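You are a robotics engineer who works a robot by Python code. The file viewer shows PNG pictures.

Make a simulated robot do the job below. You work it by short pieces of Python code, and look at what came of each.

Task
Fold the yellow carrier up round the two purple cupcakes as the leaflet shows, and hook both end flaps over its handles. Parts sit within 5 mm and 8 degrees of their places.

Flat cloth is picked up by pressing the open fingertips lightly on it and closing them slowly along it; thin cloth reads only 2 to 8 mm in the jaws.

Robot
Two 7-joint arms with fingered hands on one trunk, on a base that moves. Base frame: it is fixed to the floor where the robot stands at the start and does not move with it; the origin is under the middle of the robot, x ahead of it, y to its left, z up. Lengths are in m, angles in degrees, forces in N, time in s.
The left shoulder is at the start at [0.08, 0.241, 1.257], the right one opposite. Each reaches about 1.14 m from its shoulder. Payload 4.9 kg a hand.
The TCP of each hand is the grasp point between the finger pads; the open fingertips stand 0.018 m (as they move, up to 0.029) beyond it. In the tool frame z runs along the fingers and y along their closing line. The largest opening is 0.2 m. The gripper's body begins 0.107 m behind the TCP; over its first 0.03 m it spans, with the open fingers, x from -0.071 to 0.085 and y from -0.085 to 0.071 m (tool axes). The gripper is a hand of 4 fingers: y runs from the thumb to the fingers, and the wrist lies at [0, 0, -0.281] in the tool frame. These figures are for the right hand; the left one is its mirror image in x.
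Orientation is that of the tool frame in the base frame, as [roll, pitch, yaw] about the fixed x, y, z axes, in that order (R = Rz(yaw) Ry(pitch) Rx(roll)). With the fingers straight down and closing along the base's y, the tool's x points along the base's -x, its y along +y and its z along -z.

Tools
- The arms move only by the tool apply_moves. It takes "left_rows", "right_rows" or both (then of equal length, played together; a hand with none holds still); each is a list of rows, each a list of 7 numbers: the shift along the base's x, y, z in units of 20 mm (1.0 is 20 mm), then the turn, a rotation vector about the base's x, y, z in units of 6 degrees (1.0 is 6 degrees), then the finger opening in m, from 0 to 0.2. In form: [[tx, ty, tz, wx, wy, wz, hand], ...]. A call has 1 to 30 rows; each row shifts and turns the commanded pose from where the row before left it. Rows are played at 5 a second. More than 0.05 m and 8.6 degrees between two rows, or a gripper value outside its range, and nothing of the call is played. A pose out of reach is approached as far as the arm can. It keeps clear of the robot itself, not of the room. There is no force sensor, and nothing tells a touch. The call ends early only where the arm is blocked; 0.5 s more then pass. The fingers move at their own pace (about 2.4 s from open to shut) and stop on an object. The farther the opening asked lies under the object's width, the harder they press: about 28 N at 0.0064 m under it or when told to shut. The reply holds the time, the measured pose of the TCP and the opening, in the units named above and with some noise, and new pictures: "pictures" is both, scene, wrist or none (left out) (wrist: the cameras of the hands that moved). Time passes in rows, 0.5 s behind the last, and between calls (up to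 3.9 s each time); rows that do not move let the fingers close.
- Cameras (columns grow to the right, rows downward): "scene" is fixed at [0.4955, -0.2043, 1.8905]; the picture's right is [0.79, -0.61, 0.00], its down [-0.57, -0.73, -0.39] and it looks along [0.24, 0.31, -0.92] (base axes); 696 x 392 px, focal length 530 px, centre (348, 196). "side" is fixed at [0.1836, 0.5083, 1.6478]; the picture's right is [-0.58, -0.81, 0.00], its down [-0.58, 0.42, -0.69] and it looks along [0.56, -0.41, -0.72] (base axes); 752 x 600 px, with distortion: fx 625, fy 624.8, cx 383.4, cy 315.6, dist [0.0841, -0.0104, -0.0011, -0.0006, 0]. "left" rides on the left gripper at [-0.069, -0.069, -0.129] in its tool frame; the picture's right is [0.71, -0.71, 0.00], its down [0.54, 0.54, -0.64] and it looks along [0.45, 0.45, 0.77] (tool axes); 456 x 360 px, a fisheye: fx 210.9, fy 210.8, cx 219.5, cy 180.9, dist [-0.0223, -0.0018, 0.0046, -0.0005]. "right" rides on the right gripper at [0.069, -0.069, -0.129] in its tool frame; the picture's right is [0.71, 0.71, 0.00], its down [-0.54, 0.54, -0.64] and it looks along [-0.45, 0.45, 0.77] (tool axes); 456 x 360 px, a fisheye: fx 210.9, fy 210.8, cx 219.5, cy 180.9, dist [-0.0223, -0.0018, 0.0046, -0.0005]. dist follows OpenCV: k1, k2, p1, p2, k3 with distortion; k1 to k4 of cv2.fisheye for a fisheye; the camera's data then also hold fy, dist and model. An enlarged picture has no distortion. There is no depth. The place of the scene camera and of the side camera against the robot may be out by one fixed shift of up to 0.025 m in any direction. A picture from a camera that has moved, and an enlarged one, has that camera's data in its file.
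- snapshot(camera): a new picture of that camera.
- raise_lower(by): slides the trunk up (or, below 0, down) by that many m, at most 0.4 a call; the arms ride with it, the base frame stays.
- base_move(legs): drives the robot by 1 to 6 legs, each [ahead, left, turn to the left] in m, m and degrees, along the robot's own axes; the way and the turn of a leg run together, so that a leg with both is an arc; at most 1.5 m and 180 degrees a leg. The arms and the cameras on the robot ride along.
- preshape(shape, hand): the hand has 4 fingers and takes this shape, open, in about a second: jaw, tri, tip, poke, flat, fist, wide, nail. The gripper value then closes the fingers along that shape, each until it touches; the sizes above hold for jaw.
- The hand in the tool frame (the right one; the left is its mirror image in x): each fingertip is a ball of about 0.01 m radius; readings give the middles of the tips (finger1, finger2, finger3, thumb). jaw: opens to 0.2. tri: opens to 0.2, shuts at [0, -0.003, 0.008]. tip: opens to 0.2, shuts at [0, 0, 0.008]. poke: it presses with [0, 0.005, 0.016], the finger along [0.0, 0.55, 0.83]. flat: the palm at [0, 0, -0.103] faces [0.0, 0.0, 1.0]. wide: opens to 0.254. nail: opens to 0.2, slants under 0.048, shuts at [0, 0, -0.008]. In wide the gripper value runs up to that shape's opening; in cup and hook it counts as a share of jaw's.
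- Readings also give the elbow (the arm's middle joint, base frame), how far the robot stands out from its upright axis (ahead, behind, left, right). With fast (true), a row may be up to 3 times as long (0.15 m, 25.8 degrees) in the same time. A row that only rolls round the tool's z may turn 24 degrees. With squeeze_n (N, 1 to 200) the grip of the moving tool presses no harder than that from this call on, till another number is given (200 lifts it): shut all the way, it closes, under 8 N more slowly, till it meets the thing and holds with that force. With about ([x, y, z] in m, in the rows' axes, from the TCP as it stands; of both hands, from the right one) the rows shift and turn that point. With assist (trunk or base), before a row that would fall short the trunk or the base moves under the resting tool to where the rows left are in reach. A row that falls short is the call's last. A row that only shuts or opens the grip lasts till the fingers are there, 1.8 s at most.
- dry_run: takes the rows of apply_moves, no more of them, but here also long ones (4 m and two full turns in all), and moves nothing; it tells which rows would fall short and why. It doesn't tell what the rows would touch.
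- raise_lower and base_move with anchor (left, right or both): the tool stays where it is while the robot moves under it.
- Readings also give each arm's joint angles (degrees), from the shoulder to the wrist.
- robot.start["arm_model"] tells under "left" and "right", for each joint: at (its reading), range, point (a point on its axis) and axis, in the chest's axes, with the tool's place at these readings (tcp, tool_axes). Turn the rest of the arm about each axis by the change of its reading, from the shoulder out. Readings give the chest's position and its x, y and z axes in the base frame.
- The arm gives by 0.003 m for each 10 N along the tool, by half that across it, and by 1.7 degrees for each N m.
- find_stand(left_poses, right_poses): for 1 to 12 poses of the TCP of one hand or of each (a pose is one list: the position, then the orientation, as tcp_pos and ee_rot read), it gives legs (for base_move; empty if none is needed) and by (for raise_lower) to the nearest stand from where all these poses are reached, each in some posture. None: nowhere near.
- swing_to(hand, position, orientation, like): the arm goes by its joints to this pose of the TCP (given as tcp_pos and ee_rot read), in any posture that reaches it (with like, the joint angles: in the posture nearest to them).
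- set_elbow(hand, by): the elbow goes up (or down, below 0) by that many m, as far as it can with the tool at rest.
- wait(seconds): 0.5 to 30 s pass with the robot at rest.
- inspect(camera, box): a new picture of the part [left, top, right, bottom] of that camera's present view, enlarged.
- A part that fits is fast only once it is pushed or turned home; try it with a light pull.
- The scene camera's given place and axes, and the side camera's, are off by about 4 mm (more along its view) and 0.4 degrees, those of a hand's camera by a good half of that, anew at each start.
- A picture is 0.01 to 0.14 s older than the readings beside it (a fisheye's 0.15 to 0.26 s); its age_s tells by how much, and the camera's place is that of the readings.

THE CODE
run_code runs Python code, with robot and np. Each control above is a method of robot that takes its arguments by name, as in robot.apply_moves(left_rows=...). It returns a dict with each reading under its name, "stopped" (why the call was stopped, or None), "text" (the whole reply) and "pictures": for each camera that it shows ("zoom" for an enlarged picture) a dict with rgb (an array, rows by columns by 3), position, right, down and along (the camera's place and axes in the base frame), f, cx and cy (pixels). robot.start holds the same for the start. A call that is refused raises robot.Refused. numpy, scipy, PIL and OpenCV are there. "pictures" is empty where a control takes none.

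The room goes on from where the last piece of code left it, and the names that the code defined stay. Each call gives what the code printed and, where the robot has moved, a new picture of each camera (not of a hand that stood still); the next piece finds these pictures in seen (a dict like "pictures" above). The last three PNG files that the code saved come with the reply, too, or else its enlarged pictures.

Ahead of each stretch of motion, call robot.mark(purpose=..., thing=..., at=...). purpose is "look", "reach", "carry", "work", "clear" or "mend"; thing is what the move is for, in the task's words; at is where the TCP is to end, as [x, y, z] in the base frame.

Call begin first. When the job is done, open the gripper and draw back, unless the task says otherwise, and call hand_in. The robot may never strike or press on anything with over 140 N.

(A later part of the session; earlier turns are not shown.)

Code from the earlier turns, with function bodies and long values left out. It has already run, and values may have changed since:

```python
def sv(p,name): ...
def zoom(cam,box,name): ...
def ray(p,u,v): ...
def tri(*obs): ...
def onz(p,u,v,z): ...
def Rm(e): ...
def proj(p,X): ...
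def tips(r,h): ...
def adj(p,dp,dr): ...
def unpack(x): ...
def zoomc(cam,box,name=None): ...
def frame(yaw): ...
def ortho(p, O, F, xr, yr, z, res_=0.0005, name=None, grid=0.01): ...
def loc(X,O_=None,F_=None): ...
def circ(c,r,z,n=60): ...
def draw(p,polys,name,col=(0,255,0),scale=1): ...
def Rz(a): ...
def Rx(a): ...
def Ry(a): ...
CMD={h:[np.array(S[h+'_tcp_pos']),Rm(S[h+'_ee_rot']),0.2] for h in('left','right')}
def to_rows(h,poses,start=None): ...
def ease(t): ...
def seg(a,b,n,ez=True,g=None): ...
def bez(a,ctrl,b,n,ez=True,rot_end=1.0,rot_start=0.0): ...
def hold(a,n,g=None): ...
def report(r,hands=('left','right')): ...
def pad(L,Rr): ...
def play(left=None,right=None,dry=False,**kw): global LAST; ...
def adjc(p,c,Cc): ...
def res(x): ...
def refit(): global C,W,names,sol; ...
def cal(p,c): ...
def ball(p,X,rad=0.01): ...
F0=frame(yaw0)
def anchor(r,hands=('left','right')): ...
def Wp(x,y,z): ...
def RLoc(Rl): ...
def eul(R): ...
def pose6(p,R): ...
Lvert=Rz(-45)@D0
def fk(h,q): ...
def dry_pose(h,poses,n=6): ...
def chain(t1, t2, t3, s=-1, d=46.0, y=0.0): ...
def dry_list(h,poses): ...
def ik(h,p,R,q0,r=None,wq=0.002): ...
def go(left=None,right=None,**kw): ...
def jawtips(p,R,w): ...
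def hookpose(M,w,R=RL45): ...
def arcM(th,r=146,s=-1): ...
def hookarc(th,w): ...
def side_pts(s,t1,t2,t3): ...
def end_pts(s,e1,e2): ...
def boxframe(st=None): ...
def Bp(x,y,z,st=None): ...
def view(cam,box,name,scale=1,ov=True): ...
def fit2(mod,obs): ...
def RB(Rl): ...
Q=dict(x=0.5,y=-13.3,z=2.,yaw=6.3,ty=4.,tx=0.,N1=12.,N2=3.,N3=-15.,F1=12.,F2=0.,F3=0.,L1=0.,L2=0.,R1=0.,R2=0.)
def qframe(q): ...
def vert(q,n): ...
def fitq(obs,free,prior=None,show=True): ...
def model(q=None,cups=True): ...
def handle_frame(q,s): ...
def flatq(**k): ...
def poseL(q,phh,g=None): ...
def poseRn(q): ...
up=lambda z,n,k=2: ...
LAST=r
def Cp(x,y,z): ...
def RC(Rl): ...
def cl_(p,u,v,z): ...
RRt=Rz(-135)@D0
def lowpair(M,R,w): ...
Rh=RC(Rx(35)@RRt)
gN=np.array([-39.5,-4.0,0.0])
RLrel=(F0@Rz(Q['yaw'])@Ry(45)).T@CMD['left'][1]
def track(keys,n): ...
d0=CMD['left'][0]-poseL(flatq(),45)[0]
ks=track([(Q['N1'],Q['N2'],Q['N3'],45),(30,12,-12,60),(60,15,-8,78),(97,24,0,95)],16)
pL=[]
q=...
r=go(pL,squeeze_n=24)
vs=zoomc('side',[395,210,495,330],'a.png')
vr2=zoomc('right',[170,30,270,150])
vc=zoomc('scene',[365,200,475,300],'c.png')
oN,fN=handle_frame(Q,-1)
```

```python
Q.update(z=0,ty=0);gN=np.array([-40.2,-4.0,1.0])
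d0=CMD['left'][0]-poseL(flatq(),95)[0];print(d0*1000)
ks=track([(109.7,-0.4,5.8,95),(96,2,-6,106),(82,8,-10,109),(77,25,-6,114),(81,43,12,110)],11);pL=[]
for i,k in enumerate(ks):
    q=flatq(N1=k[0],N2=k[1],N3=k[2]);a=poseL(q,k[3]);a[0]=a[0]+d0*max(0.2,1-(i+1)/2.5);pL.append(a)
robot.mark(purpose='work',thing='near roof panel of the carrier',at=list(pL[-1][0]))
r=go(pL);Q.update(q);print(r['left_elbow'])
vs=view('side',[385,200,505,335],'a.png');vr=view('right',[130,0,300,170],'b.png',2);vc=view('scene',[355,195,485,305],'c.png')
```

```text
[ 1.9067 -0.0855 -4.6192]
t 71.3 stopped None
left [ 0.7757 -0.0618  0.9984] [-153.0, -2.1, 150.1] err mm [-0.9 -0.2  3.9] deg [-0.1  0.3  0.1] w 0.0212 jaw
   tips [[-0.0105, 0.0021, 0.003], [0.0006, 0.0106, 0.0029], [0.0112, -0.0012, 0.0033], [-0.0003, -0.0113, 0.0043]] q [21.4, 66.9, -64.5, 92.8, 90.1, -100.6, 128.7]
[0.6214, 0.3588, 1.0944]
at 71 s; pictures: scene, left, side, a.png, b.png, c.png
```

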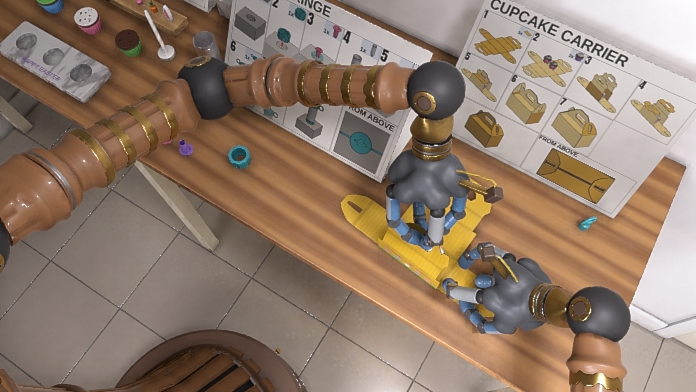

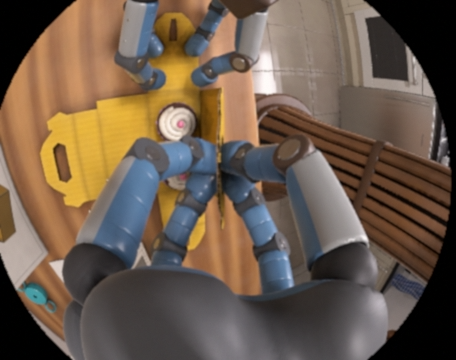

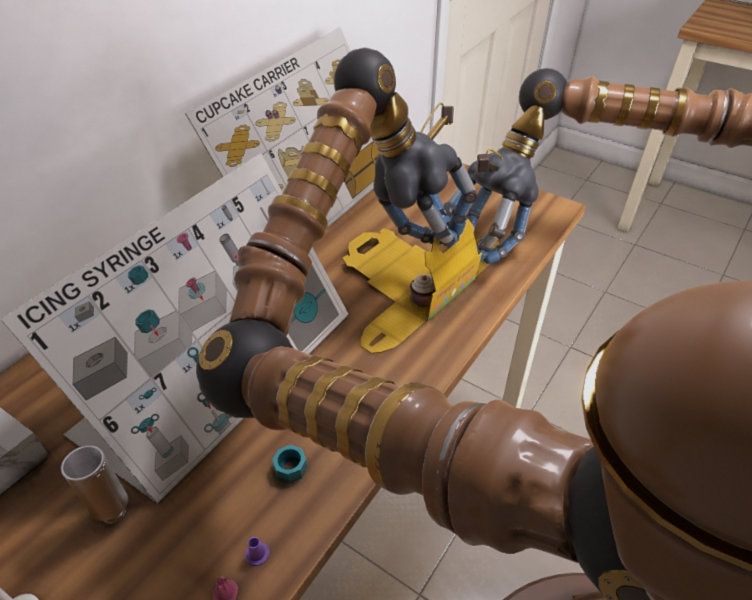

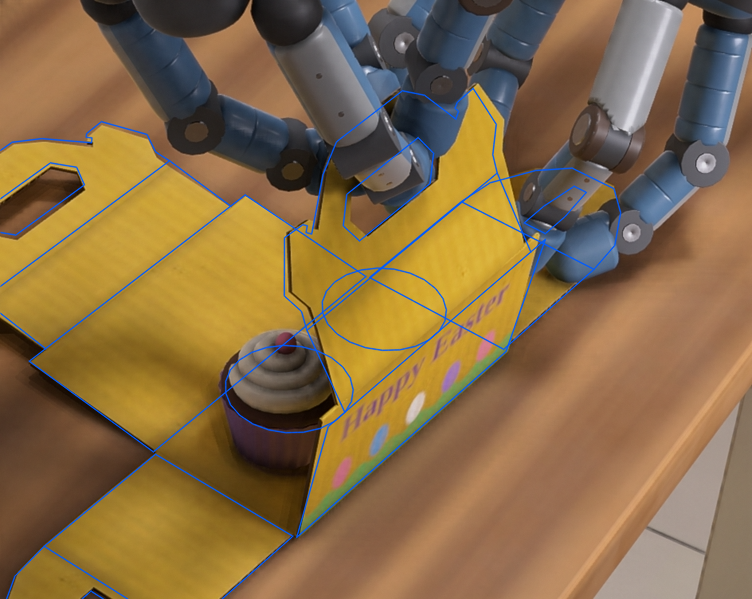

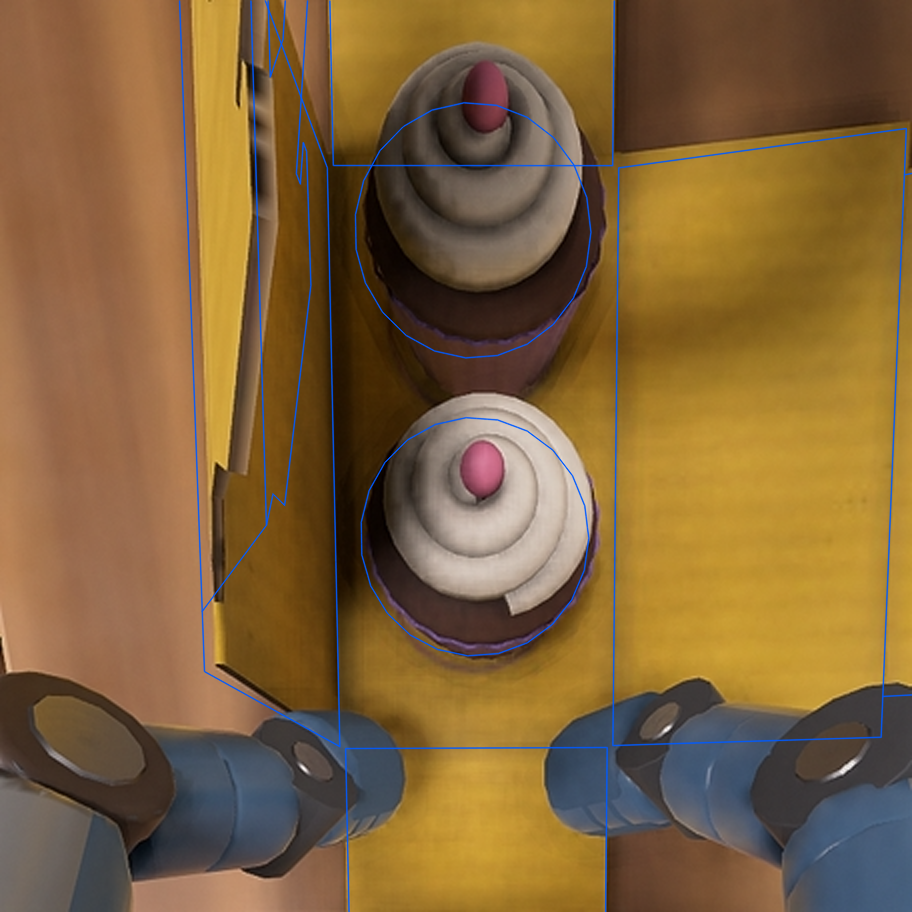

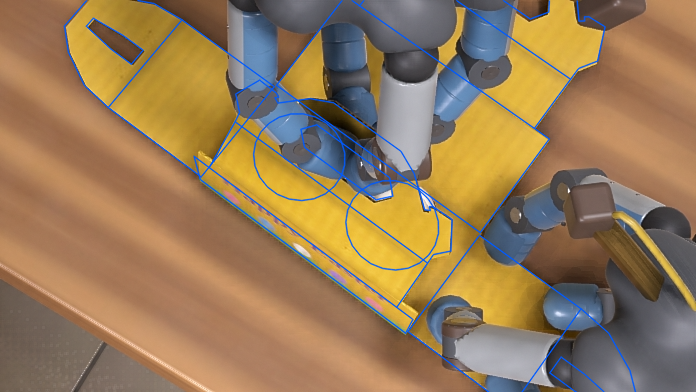

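```python
fitq([(vs,1,{'NA+':(299,537),'NB+':(321,418),'NB-':(537,232),'Nb+':(336,405),'Nk+':(305,309),'Ne+':(290,293),'NE+':(290,234),'NE-':(476,84),'Ne-':(502,117),'FA+':(156,451)}),
(vc,1,{'NB+':(198,152),'NB-':(418,316),'Nb-':(404,304),'Ne-':(450,252),'NE-':(451,219)}),
(vr,2,{'NB-':(220,664),'Nb-':(219,600),'Nk-':(222,467),'Ne-':(238,471)})],['N1','N2','N3'])
CMD['left'][0]=CMD['left'][0]+np.array([-0.0006,0.0002,0.0036])
oN,fN=handle_frame(Q,-1);gN=loc(CMD['left'][0]+CMD['left'][1]@[0,0,0.004],oN,fN);print(gN,(fN.T@CMD['left'][1])[:,2])
ph0=Q['N1']+Q['N2']-Q['N3']
ks=track([(Q['N1'],Q['N2'],Q['N3'],110),(88,52,45,88),(93,68,78,73),(95,90,104,71)],14);pL=[]
for i,k in enumerate(ks):
    q=flatq(N1=k[0],N2=k[1],N3=k[2]);pL.append(poseL(q,k[3]))
print([loc(p[0],Cp(0,0,0),RC(np.eye(3))).round().tolist() for p in pL])
play(pL,dry=True);
```

```text
{'x': -18.3, 'y': -36.5, 'z': 0, 'yaw': 5.0, 'ty': 0, 'tx': 0, 'N1': 84.0, 'N2': 25.2, 'N3': -7.8, 'F1': 8, 'F2': 3.3, 'F3': 5.9, 'L1': 0.0, 'L2': 0.0, 'R1': 0.0, 'R2': 0.0}
  res {'NA+': [-1.1, -0.0], 'NB+': [-0.3, 1.1], 'NB-': [0.3, 0.9], 'Nb+': [0.3, 0.6], 'Nk+': [1.9, -0.8], 'Ne+': [0.4, -0.7], 'NE+': [-0.8, -0.6], 'NE-': [0.3, -0.4], 'Ne-': [0.6, 0.8], 'FA+': [-1.2, 0.1]}
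  res {'NB+': [-0.2, -0.7], 'NB-': [-0.8, -1.3], 'Nb-': [-1.9, -1.3], 'Ne-': [-0.9, 0.7], 'NE-': [-0.1, 0.3]}
  res {'NB-': [0.6, 1.1], 'Nb-': [0.3, 1.8], 'Nk-': [0.8, 0.9], 'Ne-': [0.7, 1.7]}
[-40.5152  -3.7721   2.1692] [ 0.9448 -0.3078  0.1122]
[[-9.0, -3.0, 137.0], [-9.0, -3.0, 137.0], [-8.0, -3.0, 137.0], [-8.0, -3.0, 136.0], [-7.0, -3.0, 135.0], [-6.0, -3.0, 134.0], [-6.0, -3.0, 131.0], [-5.0, -3.0, 129.0], [-4.0, -3.0, 126.0], [-3.0, -3.0, 122.0], [-3.0, -3.0, 118.0], [-2.0, -3.0, 114.0], [-1.0, -3.0, 110.0], [-1.0, -3.0, 106.0]]
left_rows 14 max step 0.0043 m 5.2 deg
every row is in reach
left fingertips at the last pose, as now bent (base frame): [[0.794, -0.065, 0.966], [0.792, -0.051, 0.962], [0.778, -0.055, 0.957], [0.78, -0.069, 0.961]]
at 71 s; pictures: scene, side
```

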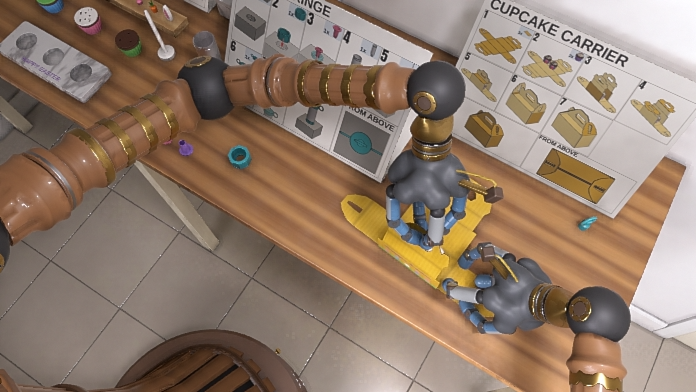

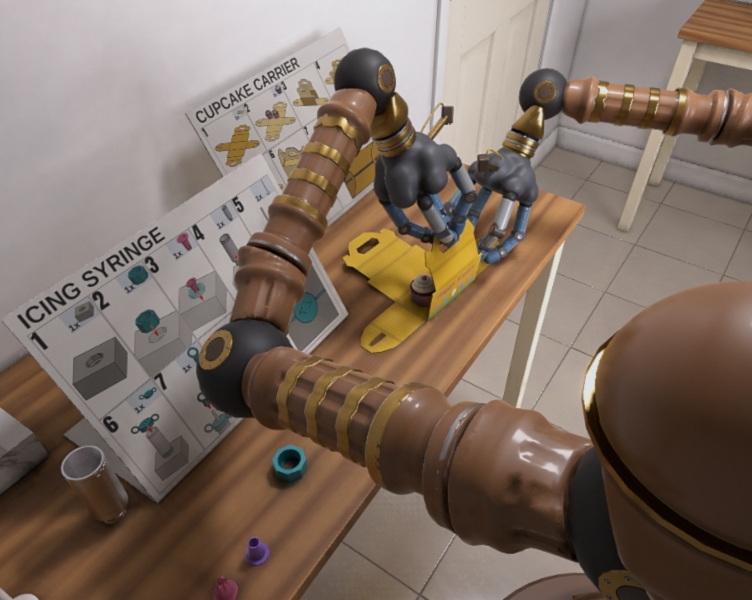

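```python
robot.mark(purpose='work',thing='near handle and roof of the carrier',at=list(pL[-1][0]))
r=go(pL);Q.update(q);print(r['left_elbow'])
vs=view('side',[385,215,505,335],'a.png');vr=view('right',[130,0,300,170],'b.png',2);vc=view('scene',[355,195,485,305],'c.png')
```

```text
t 74.6 stopped None
left [ 0.7857 -0.0586  0.9668] [178.3, 25.7, 144.2] err mm [ 1.   0.7 -0.6] deg [-0.1 -0.   0.3] w 0.0212 jaw
   tips [[-0.0102, 0.0002, 0.0026], [-0.0003, 0.0119, 0.0027], [0.0109, 0.0, 0.0027], [0.0, -0.0117, 0.004]] q [27.1, 68.6, -79.2, 117.7, 54.4, -92.7, 136.5]
[0.6089, 0.397, 1.0967]
at 75 s; pictures: scene, left, side, a.png, b.png, c.png
```

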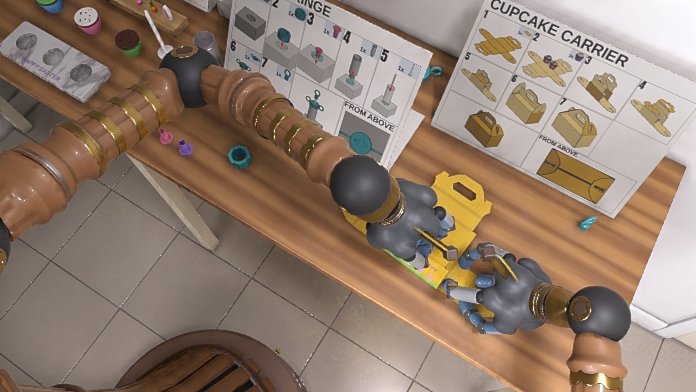

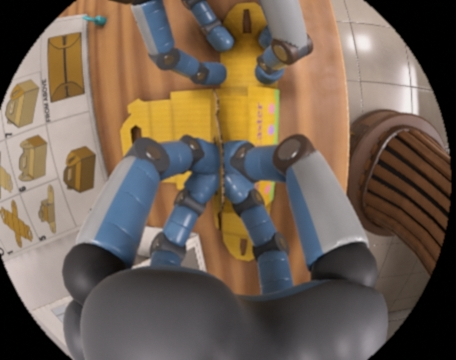

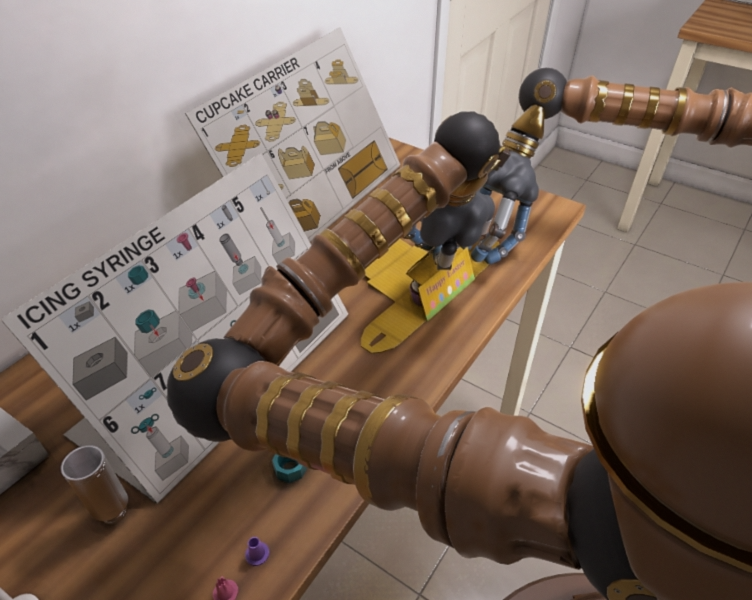

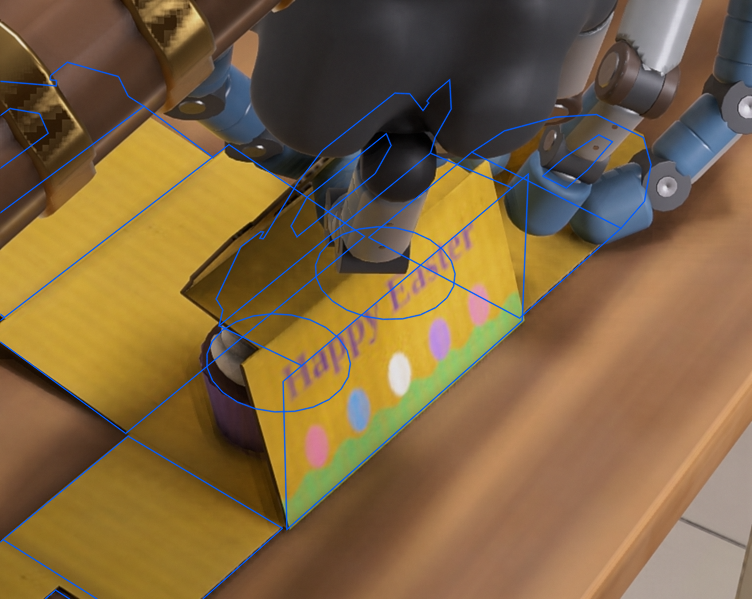

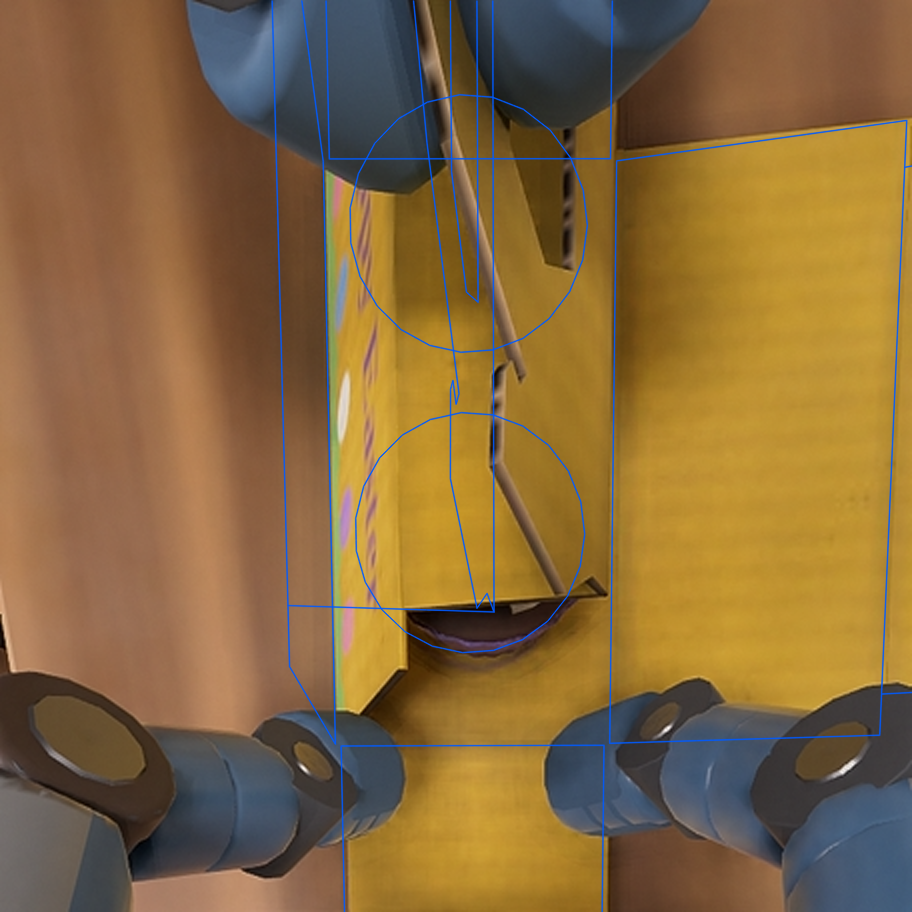

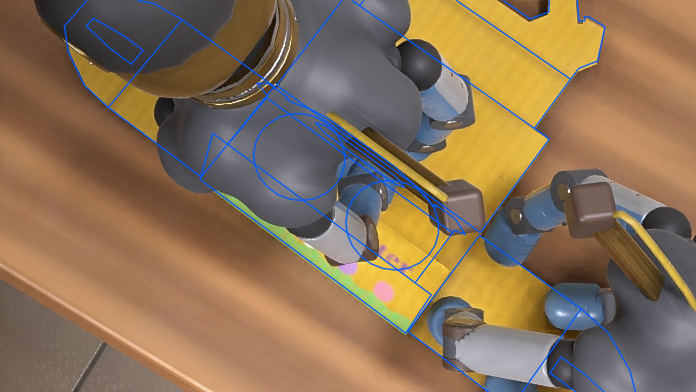

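```python
Q.update(N1=110,N2=70,N3=120)
fitq([(vs,1,{'NA+':(287,527),'NB+':(243,365),'NB-':(485,160),'Ne+':(181,291),'Nn+':(262,234),'FA+':(126,433)}),
(vc,1,{'NB-':(448,265)}),
(vr,2,{'NB-':(405,669),'Nb-':(407,611),'NC-':(604,594),'NE-':(496,464),'Nn-':(520,377),'Nh-':(571,267)})],['N1','N2','N3'])
oN,fN=handle_frame(Q,-1);print(loc(tips(LAST,'left'),oN,fN).round(1),loc(CMD['left'][0]+CMD['left'][1]@[0,0,0.004],oN,fN),(fN.T@CMD['left'][1])[:,2])
print(loc(vert(Q,'NC-'),*qframe(Q)))
vl=view('left',[160,60,300,270],'c.png',2);view('side',[385,215,505,335],'a.png');view('right',[130,0,300,170],'b.png',2);
```

```text
{'x': -18.3, 'y': -36.5, 'z': 0, 'yaw': 5.0, 'ty': 0, 'tx': 0, 'N1': 112.0, 'N2': 54.7, 'N3': 106.5, 'F1': 8, 'F2': 3.3, 'F3': 5.9, 'L1': 0.0, 'L2': 0.0, 'R1': 0.0, 'R2': 0.0}
  res {'NA+': [-0.2, 0.7], 'NB+': [-2.1, 0.0], 'NB-': [-1.0, 0.3], 'Ne+': [2.2, -6.1], 'Nn+': [-5.5, -3.9], 'FA+': [-0.3, -0.0]}
  res {'NB-': [1.2, 1.6]}
  res {'NB-': [-0.3, 0.8], 'Nb-': [-0.8, 0.7], 'NC-': [0.1, 0.3], 'NE-': [-0.2, 0.5], 'Nn-': [-0.4, 0.1], 'Nh-': [-0.6, 1.4]}
[[-41.4  -9.7   5.9]
 [-36.5   4.8   6.4]
 [-39.7   4.5  -9.6]
 [-43.4 -11.1  -9.6]] [-40.4995  -3.7721  -2.6306] [ 0.9334 -0.3078 -0.1844]
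[ 22.9242 -60.      68.9467]
at 75 s; pictures: c.png, a.png, b.png
```

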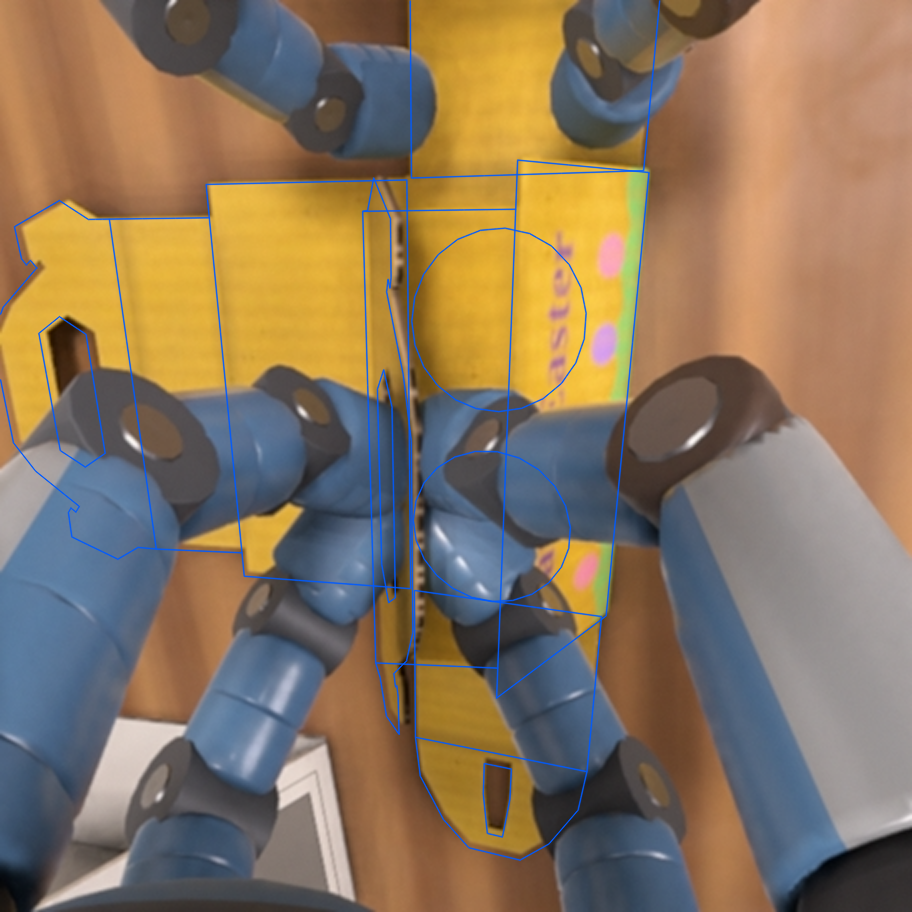

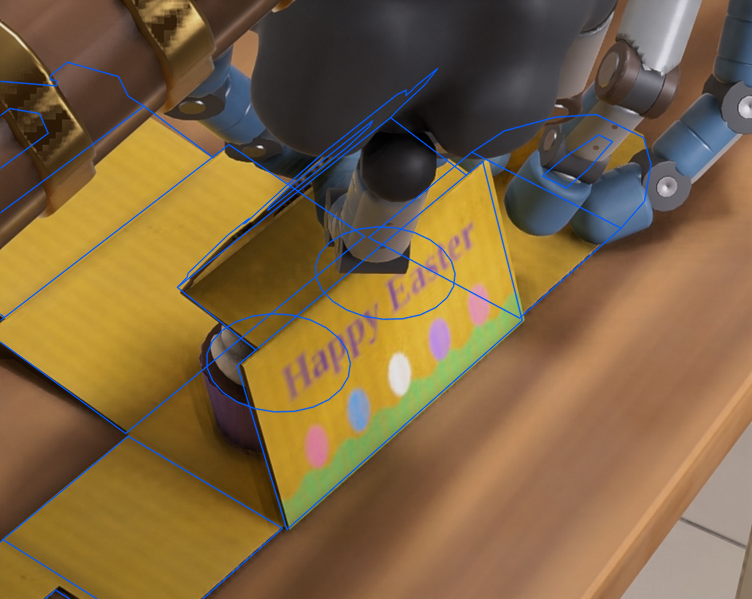

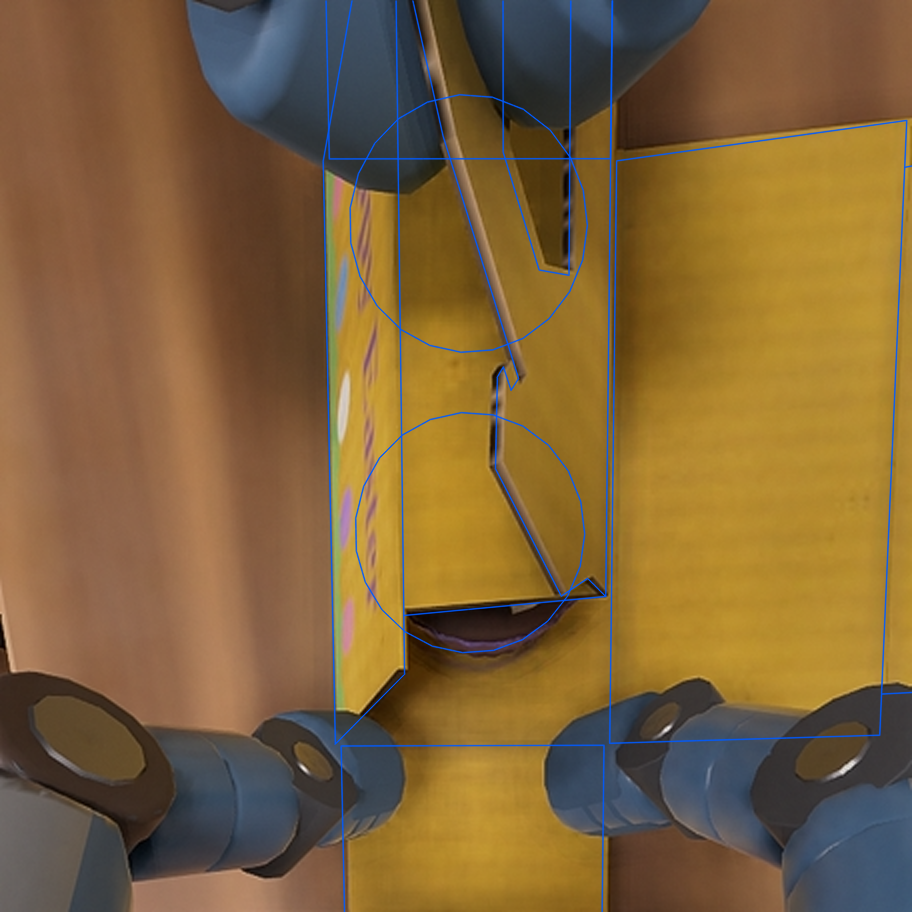

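```python
def poseG(x,z,phh,y=-3.8):
    R=RC(Ry(phh))@RLrel;return [Cp(x,y,z)-R@[0,0,0.004],R,0.0]
g0=loc(CMD['left'][0]+CMD['left'][1]@[0,0,0.004],Cp(0,0,0),RC(np.eye(3)));print(g0)
ks=track([(g0[0],g0[2],71),(-5,104,85),(-14,104,91),(-21,104.5,91)],8)
pL=[poseG(*k) for k in ks]
robot.mark(purpose='work',thing='near handle and roof of the carrier',at=list(pL[-1][0]))
r=go(pL);Q.update(N1=81,N2=92,N3=98)
vs=view('side',[385,215,505,335],'a.png');vr=view('right',[130,0,300,170],'b.png',2);vc=view('scene',[355,195,485,305],'c.png')
```

```text
[  0.4672  -3.7721 102.7523]
t 76.7 stopped None
left [ 0.7656 -0.0636  0.9676] [-166.6, 12.0, 149.0] err mm [ 0.6  0.4 -1.8] deg [ 0.1 -0.2  0.2] w 0.0213 jaw
   tips [[-0.0102, 0.0002, 0.0026], [0.0006, 0.0114, 0.0022], [0.0109, 0.0, 0.0027], [0.0, -0.0117, 0.004]] q [25.5, 66.3, -72.1, 108.4, 72.8, -95.2, 133.1]
at 77 s; pictures: scene, left, side, a.png, b.png, c.png
```

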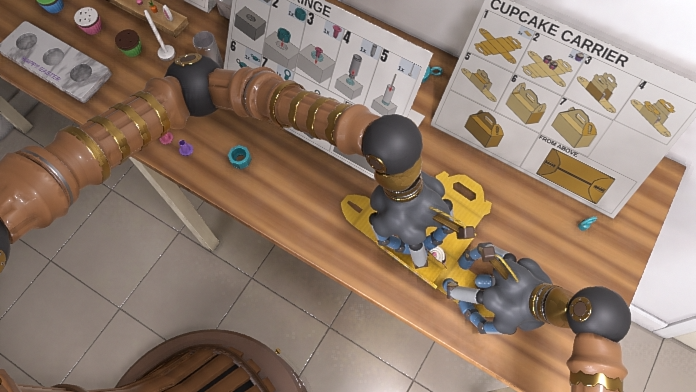

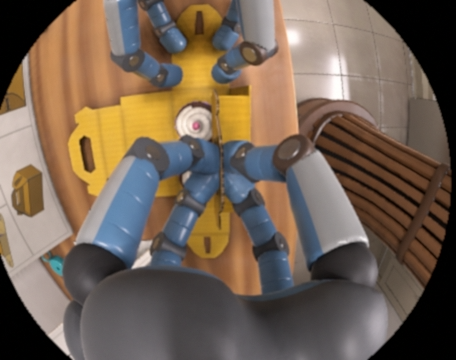

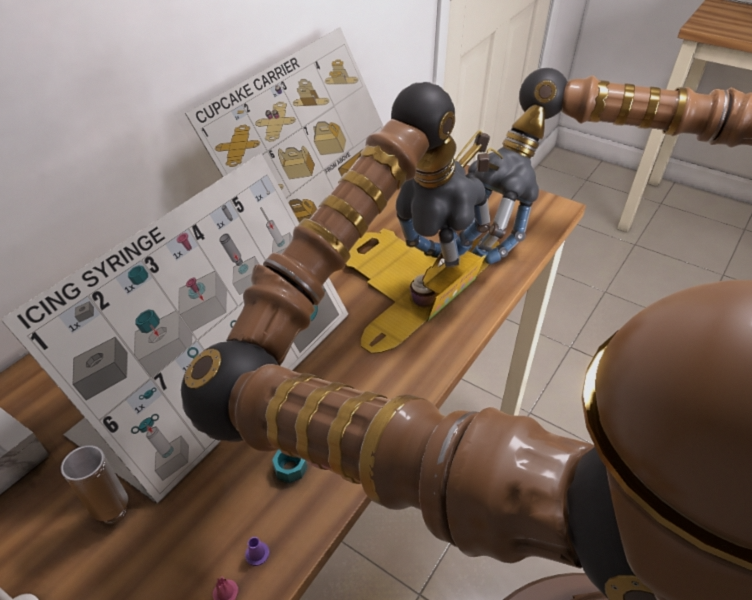

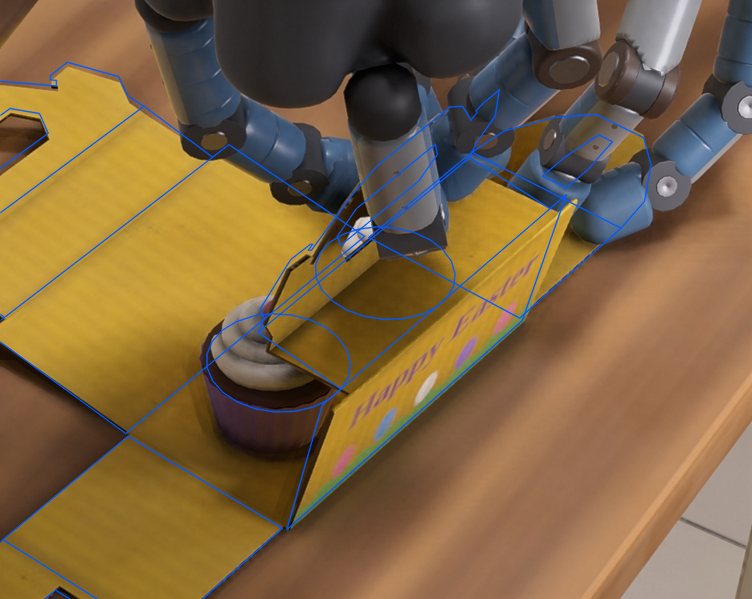

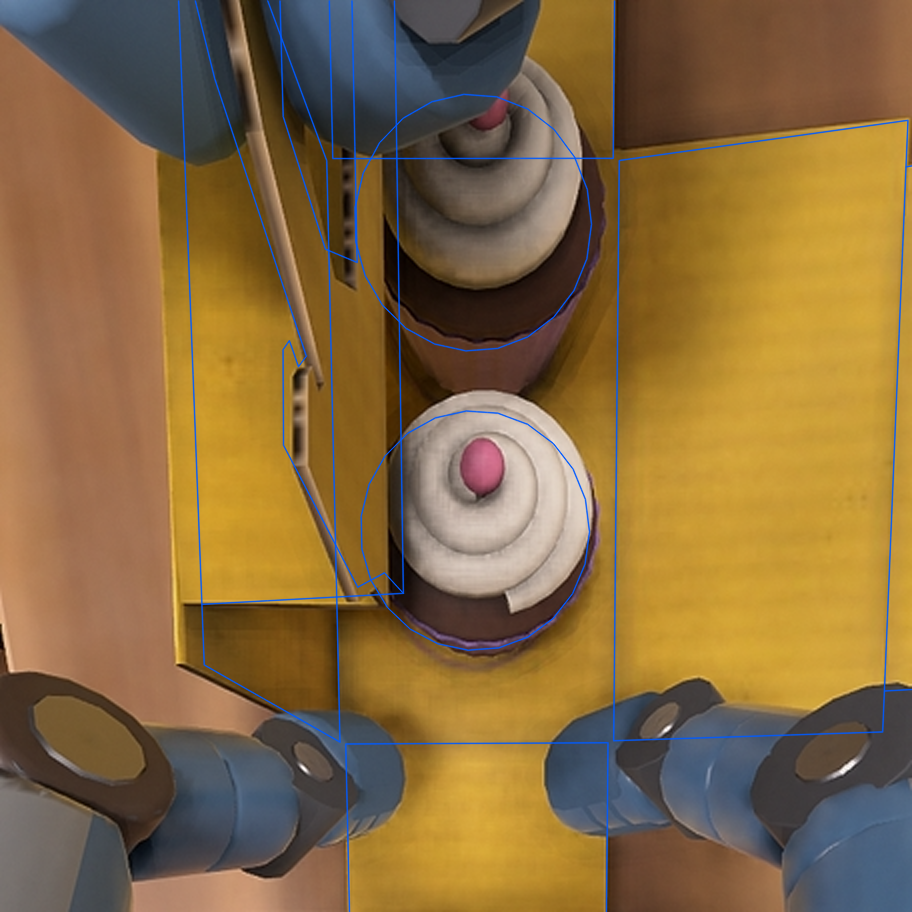

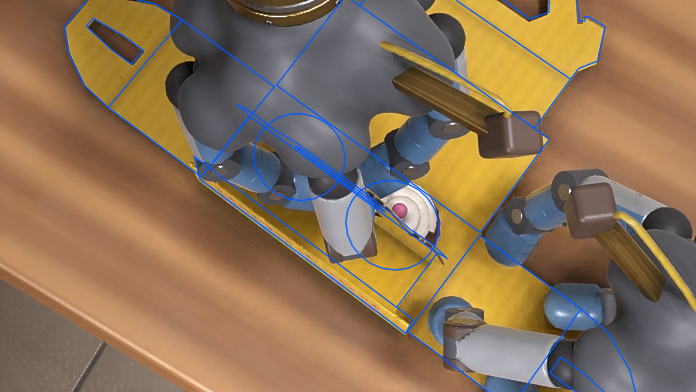

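```python
def cloc(X): return loc(X,Cp(0,0,0),RC(np.eye(3)))
RLhold=RC(Rx(-35)@Lvert)
holdL=lowpair(Cp(0,127,9.3),RLhold,0.05);prehL=lowpair(Cp(0,128,24),RLhold,0.05)
p0=CMD['left'];o1=[p0[0]+RC(np.eye(3))@[0.004,0,0.001],p0[1],0.056];o2=[p0[0]+RC(np.eye(3))@[0.011,0.002,0.005],p0[1],0.056]
arc=bez(o2,[Cp(-8,70,125),Cp(0,140,135)],prehL,11)
for q in arc[:6]:q[2]=0.056
ps=[o1,o2]+arc+seg(prehL,holdL,3)
for q in ps: print(cloc(jawtips(*q)).round().tolist())
robot.mark(purpose='reach',thing='left end wall of the carrier, to hold it down',at=list(holdL[0]))
r=go(ps);print(cloc(tips(r,'left')).round(1),r['left_elbow'])
Q.update(N1=88,N2=90,N3=96)
vl=view('left',[120,0,330,200],'a.png',2);vr=view('right',[130,0,300,170],'b.png',2);vc=view('scene',[345,165,505,305],'c.png')
```

```text
[[-44.0, 21.0, 94.0], [10.0, 20.0, 93.0], [10.0, -31.0, 110.0], [-44.0, -30.0, 110.0]]
[[-37.0, 23.0, 98.0], [17.0, 22.0, 97.0], [17.0, -29.0, 114.0], [-37.0, -28.0, 114.0]]
[[-36.0, 35.0, 99.0], [17.0, 34.0, 99.0], [17.0, -17.0, 116.0], [-37.0, -16.0, 117.0]]
[[-36.0, 50.0, 101.0], [18.0, 50.0, 100.0], [18.0, -1.0, 119.0], [-36.0, 0.0, 120.0]]
[[-35.0, 69.0, 103.0], [19.0, 68.0, 102.0], [19.0, 18.0, 122.0], [-35.0, 19.0, 123.0]]
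[[-33.0, 88.0, 103.0], [20.0, 87.0, 102.0], [20.0, 38.0, 124.0], [-34.0, 38.0, 125.0]]
[[-32.0, 106.0, 101.0], [22.0, 105.0, 100.0], [22.0, 57.0, 123.0], [-32.0, 57.0, 124.0]]
[[-30.0, 120.0, 95.0], [23.0, 120.0, 95.0], [23.0, 72.0, 119.0], [-31.0, 73.0, 120.0]]
[[-27.0, 129.0, 86.0], [23.0, 129.0, 86.0], [22.0, 85.0, 110.0], [-27.0, 86.0, 110.0]]
[[-26.0, 134.0, 72.0], [24.0, 134.0, 72.0], [24.0, 92.0, 98.0], [-26.0, 92.0, 98.0]]
[[-25.0, 135.0, 56.0], [24.0, 135.0, 56.0], [24.0, 93.0, 83.0], [-25.0, 93.0, 83.0]]
[[-25.0, 132.0, 39.0], [25.0, 132.0, 39.0], [25.0, 91.0, 66.0], [-25.0, 91.0, 66.0]]
[[-25.0, 128.0, 24.0], [25.0, 128.0, 24.0], [25.0, 87.0, 52.0], [-25.0, 87.0, 52.0]]
[[-25.0, 128.0, 20.0], [25.0, 128.0, 20.0], [25.0, 87.0, 49.0], [-25.0, 87.0, 49.0]]
[[-25.0, 127.0, 13.0], [25.0, 127.0, 13.0], [25.0, 87.0, 42.0], [-25.0, 87.0, 42.0]]
[[-25.0, 127.0, 9.0], [25.0, 127.0, 9.0], [25.0, 86.0, 38.0], [-25.0, 86.0, 38.0]]
t 80.4 stopped None
left [0.7601 0.0539 0.8904] [-154.1, 24.0, 153.7] err mm [ 0.7  2.2 -0.7] deg [ 0.3 -0.2  0. ] w 0.0501 jaw
   tips [[-0.0337, 0.0002, 0.0078], [-0.0017, 0.0325, 0.0065], [0.0319, -0.0004, 0.0069], [-0.0007, -0.0353, 0.0076]] q [52.8, 48.1, -78.3, 117.4, 68.3, -84.0, 112.0]
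[[ 25.1  89.4  36.5]
 [ 25.4 127.5  11.7]
 [-21.6 127.7  10.8]
 [-23.4  88.1  37.5]] [0.4571, 0.4862, 0.9622]
at 80 s; pictures: scene, left, side, a.png, b.png, c.png
```

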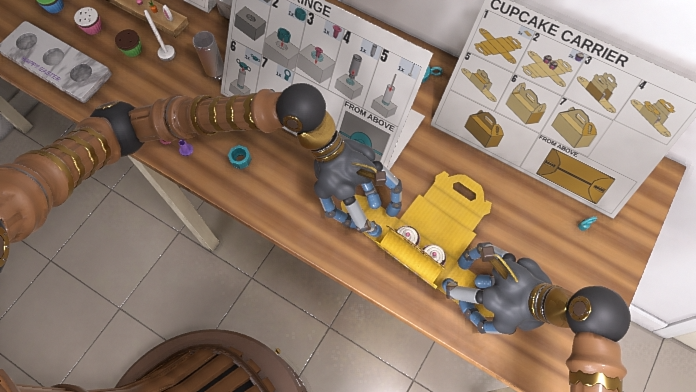

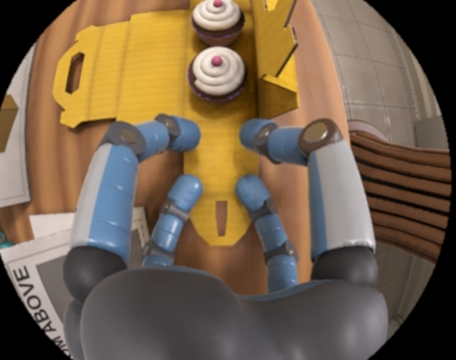

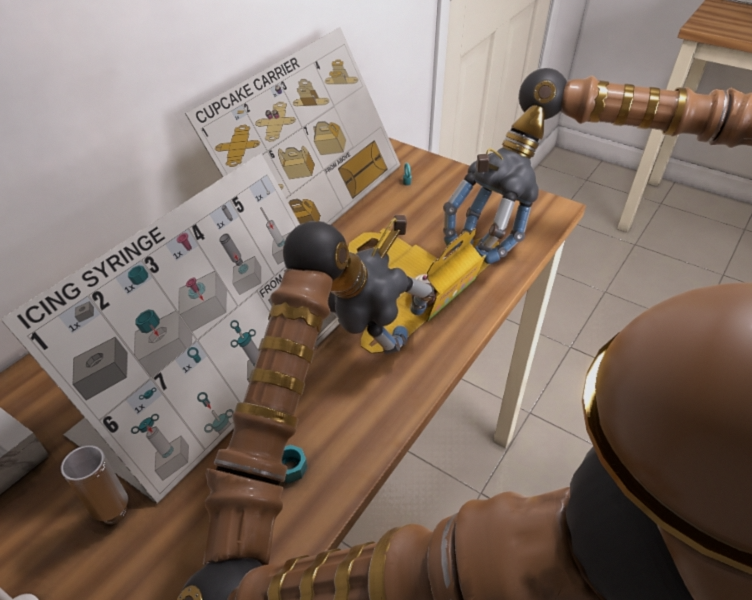

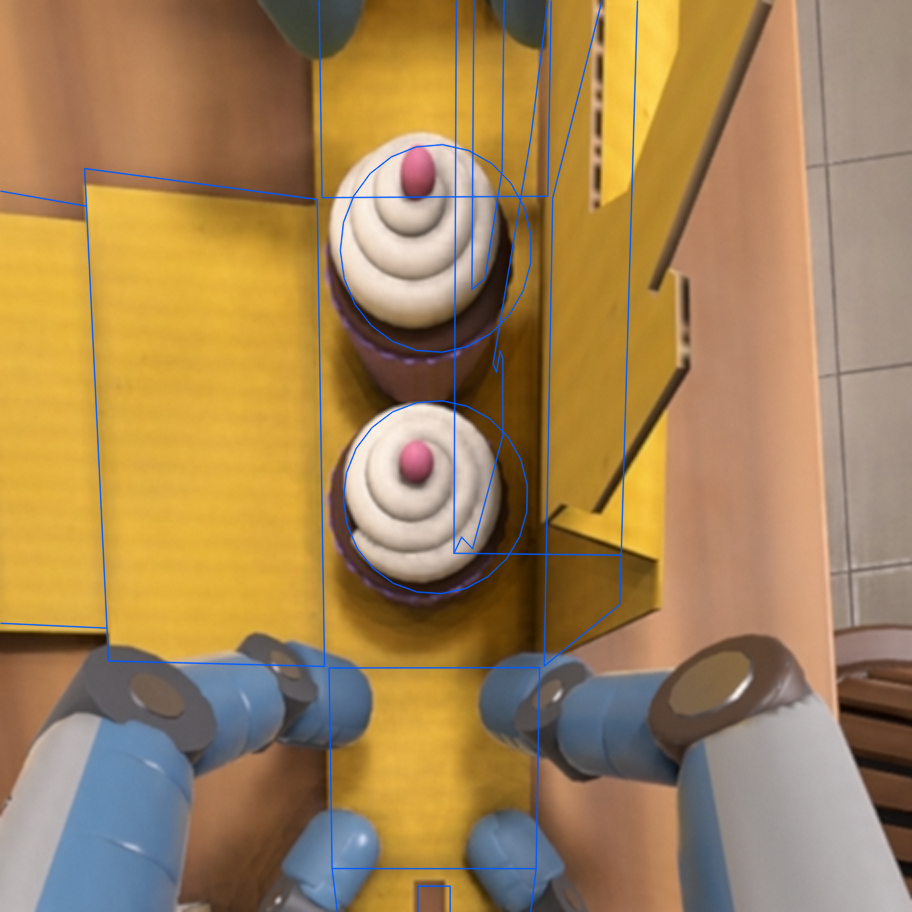

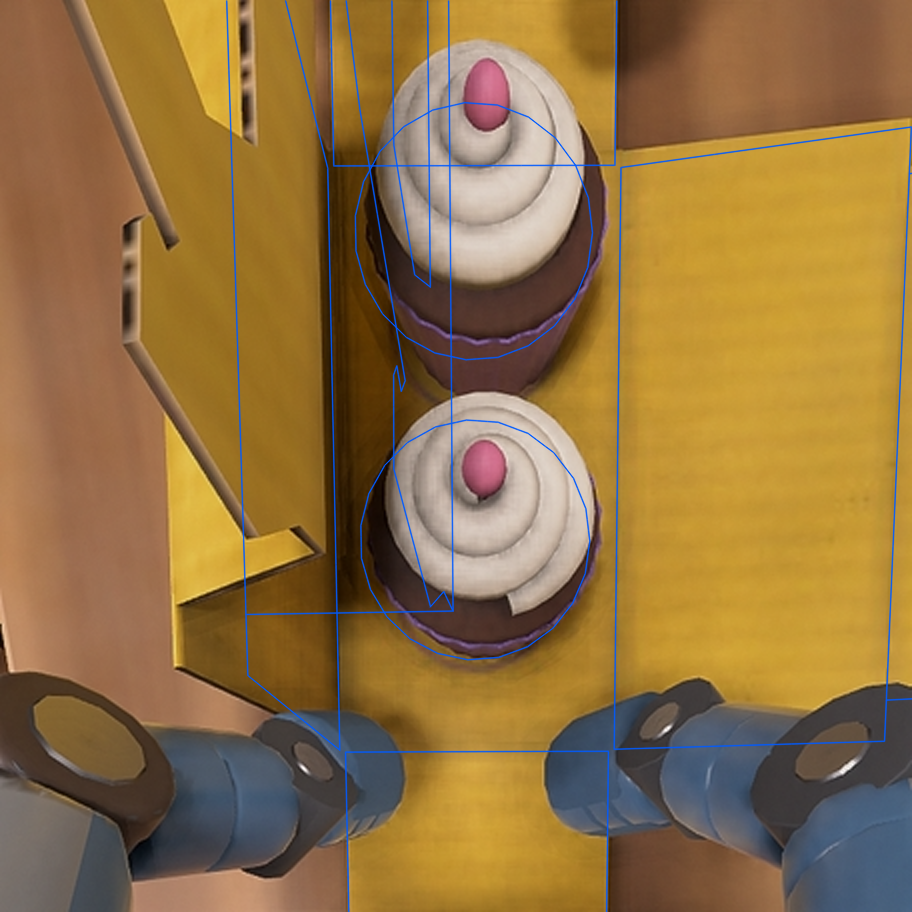

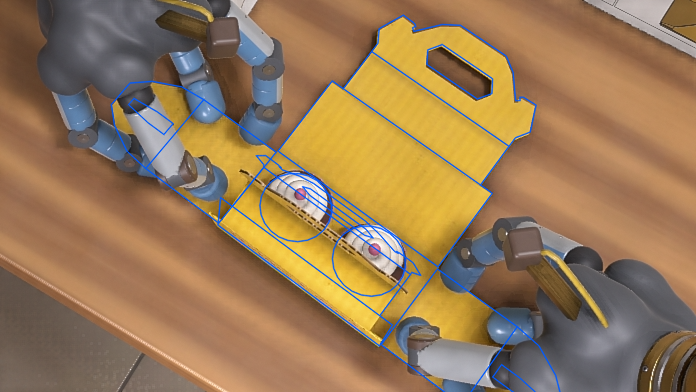

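```python
Q.update(N1=78,N2=70,N3=80)
fitq([(vr,2,{'NB-':(176,666),'Nb-':(178,604),'NC-':(321,552),'Nk-':(298,528),'Ne-':(250,536),'NE-':(130,342),'Nn-':(172,245),'Nh-':(251,143)}),
(vl,2,{'NB+':(659,609),'Nb+':(656,559),'NC+':(549,522),'Ne+':(599,511),'NE+':(683,365),'Nn+':(654,290),'Nh+':(595,209),'FB-':(85,185)}),
(vc,1,{'FB+':(331,82),'FB-':(490,191),'FE+':(405,16),'FE-':(536,106),'FT+':(460,26),'FT-':(503,55),'NA-':(381,345)})],['N1','N2','N3','F1','F2','F3'])
print('cherries',cloc(tri((vr,486/2,94/2),(vl,416/2,461/2))[0]).round(1),cloc(tri((vr,484/2,468/2),(vl,418/2,171/2))[0]).round(1))
print([ (n,cloc(vert(Q,n)).round().tolist()) for n in('NC-','NE-','NT-','FT-','Fs-','FE-')])
def hookR(th,r,y,tau,psi,w=0.04,gap=11.2,F=(0,0)):
    # middle of the two lower tips at radius r along the far side, under it
    G,n,u=arcM(th,r,1);Rl=Ry(-th)@Rz(psi)@Rx(tau)@RRt
    t=jawtips(np.zeros(3),Rl,w);lo=t[np.argsort(t@n)[:2]].mean(0)
    M=G-gap*n+[0,y,0];return [Cp(*M)-RC(np.eye(3))@lo,RC(Rl),w]
Rk=RC(Rx(38)@RRt)
k0=lowpair(Cp(0,-128,26),Rh,0.04);k1=lowpair(Cp(207,-62,10.5),Rk,0.04);k2=lowpair(Cp(207,-20,9.6),Rk,0.04)
ps1=bez(CMD['right'],[k0[0]+[0,0,0.03],lowpair(Cp(200,-135,35),Rk,0.04)[0]],k1,11);ps1[0][2]=0.05
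ps2=seg(k1,k2,4)
for q in ps1+ps2: print(cloc(jawtips(*q)).round().tolist())
play(right=ps1+ps2,dry=True)
print(ik('right',k2[0],k2[1],np.array(LAST['right_joint angles'])))
```

```text
{'x': -18.3, 'y': -36.5, 'z': 0, 'yaw': 5.0, 'ty': 0, 'tx': 0, 'N1': 78.9, 'N2': 65.4, 'N3': 66.2, 'F1': 4.2, 'F2': 6.9, 'F3': 2.3, 'L1': 0.0, 'L2': 0.0, 'R1': 0.0, 'R2': 0.0}
  res {'NB-': [2.4, 2.1], 'Nb-': [1.6, 2.5], 'NC-': [1.0, 1.6], 'Nk-': [0.5, 1.1], 'Ne-': [2.0, 1.6], 'NE-': [2.9, 1.8], 'Nn-': [2.2, 1.1], 'Nh-': [1.9, 2.6]}
  res {'NB+': [1.8, -1.0], 'Nb+': [3.0, -0.7], 'NC+': [1.2, -2.1], 'Ne+': [1.3, -2.2], 'NE+': [2.6, -4.2], 'Nn+': [2.9, -6.3], 'Nh+': [2.9, -6.3], 'FB-': [2.9, -0.8]}
  res {'FB+': [0.3, 0.2], 'FB-': [0.6, 2.4], 'FE+': [-1.9, -0.2], 'FE-': [-0.8, -0.3], 'FT+': [-0.2, -0.4], 'FT-': [1.8, 0.9], 'NA-': [-1.5, 0.3]}
cherries [ 3.7 33.9 51.4] [  3.1 -28.2  50.1]
[('NC-', [-20.0, -60.0, 85.0]), ('NE-', [-28.0, -58.0, 122.0]), ('NT-', [-32.0, -20.0, 140.0]), ('FT-', [192.0, -20.0, 19.0]), ('Fs-', [185.0, -31.0, 18.0]), ('FE-', [174.0, -58.0, 17.0])]
[[26.0, -88.0, 44.0], [26.0, -128.0, 15.0], [-23.0, -128.0, 15.0], [-23.0, -88.0, 44.0]]
[[31.0, -91.0, 50.0], [31.0, -126.0, 25.0], [-12.0, -126.0, 25.0], [-12.0, -91.0, 50.0]]
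[[47.0, -92.0, 56.0], [47.0, -126.0, 32.0], [5.0, -126.0, 32.0], [5.0, -92.0, 56.0]]
[[73.0, -92.0, 61.0], [73.0, -126.0, 36.0], [30.0, -126.0, 36.0], [30.0, -92.0, 61.0]]
[[105.0, -90.0, 62.0], [105.0, -124.0, 37.0], [62.0, -124.0, 37.0], [62.0, -90.0, 62.0]]
[[139.0, -85.0, 61.0], [139.0, -119.0, 36.0], [97.0, -119.0, 36.0], [97.0, -85.0, 61.0]]
[[172.0, -78.0, 57.0], [172.0, -111.0, 31.0], [129.0, -111.0, 31.0], [129.0, -78.0, 57.0]]
[[198.0, -67.0, 52.0], [198.0, -101.0, 26.0], [156.0, -100.0, 26.0], [156.0, -67.0, 52.0]]
[[216.0, -54.0, 46.0], [216.0, -87.0, 20.0], [173.0, -87.0, 20.0], [173.0, -54.0, 46.0]]
[[225.0, -40.0, 41.0], [225.0, -74.0, 15.0], [183.0, -74.0, 15.0], [183.0, -40.0, 41.0]]
[[228.0, -29.0, 37.0], [228.0, -62.0, 10.0], [186.0, -62.0, 10.0], [186.0, -29.0, 37.0]]
[[228.0, -22.0, 36.0], [228.0, -55.0, 10.0], [186.0, -55.0, 10.0], [186.0, -22.0, 36.0]]
[[228.0, -8.0, 36.0], [228.0, -41.0, 10.0], [186.0, -41.0, 10.0], [186.0, -8.0, 36.0]]
[[228.0, 7.0, 36.0], [228.0, -27.0, 10.0], [186.0, -27.0, 10.0], [186.0, 7.0, 36.0]]
[[228.0, 13.0, 36.0], [228.0, -20.0, 10.0], [186.0, -20.0, 10.0], [186.0, 13.0, 36.0]]
right_rows 15 max step 0.0349 m 0.3 deg
every row is in reach
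right fingertips at the last pose, as now bent (base frame): [[1.008, 0.013, 0.899], [1.017, -0.025, 0.868], [0.97, -0.036, 0.868], [0.96, 0.001, 0.899]]
(array([ 19.2539,  73.8688, -77.2605,  48.4362, 106.855 , -80.0091,  55.7165]), np.float64(2.573962889979821e-05), array([ 0.6401, -0.3453,  1.14  ]))
at 80 s; pictures: scene, side
```

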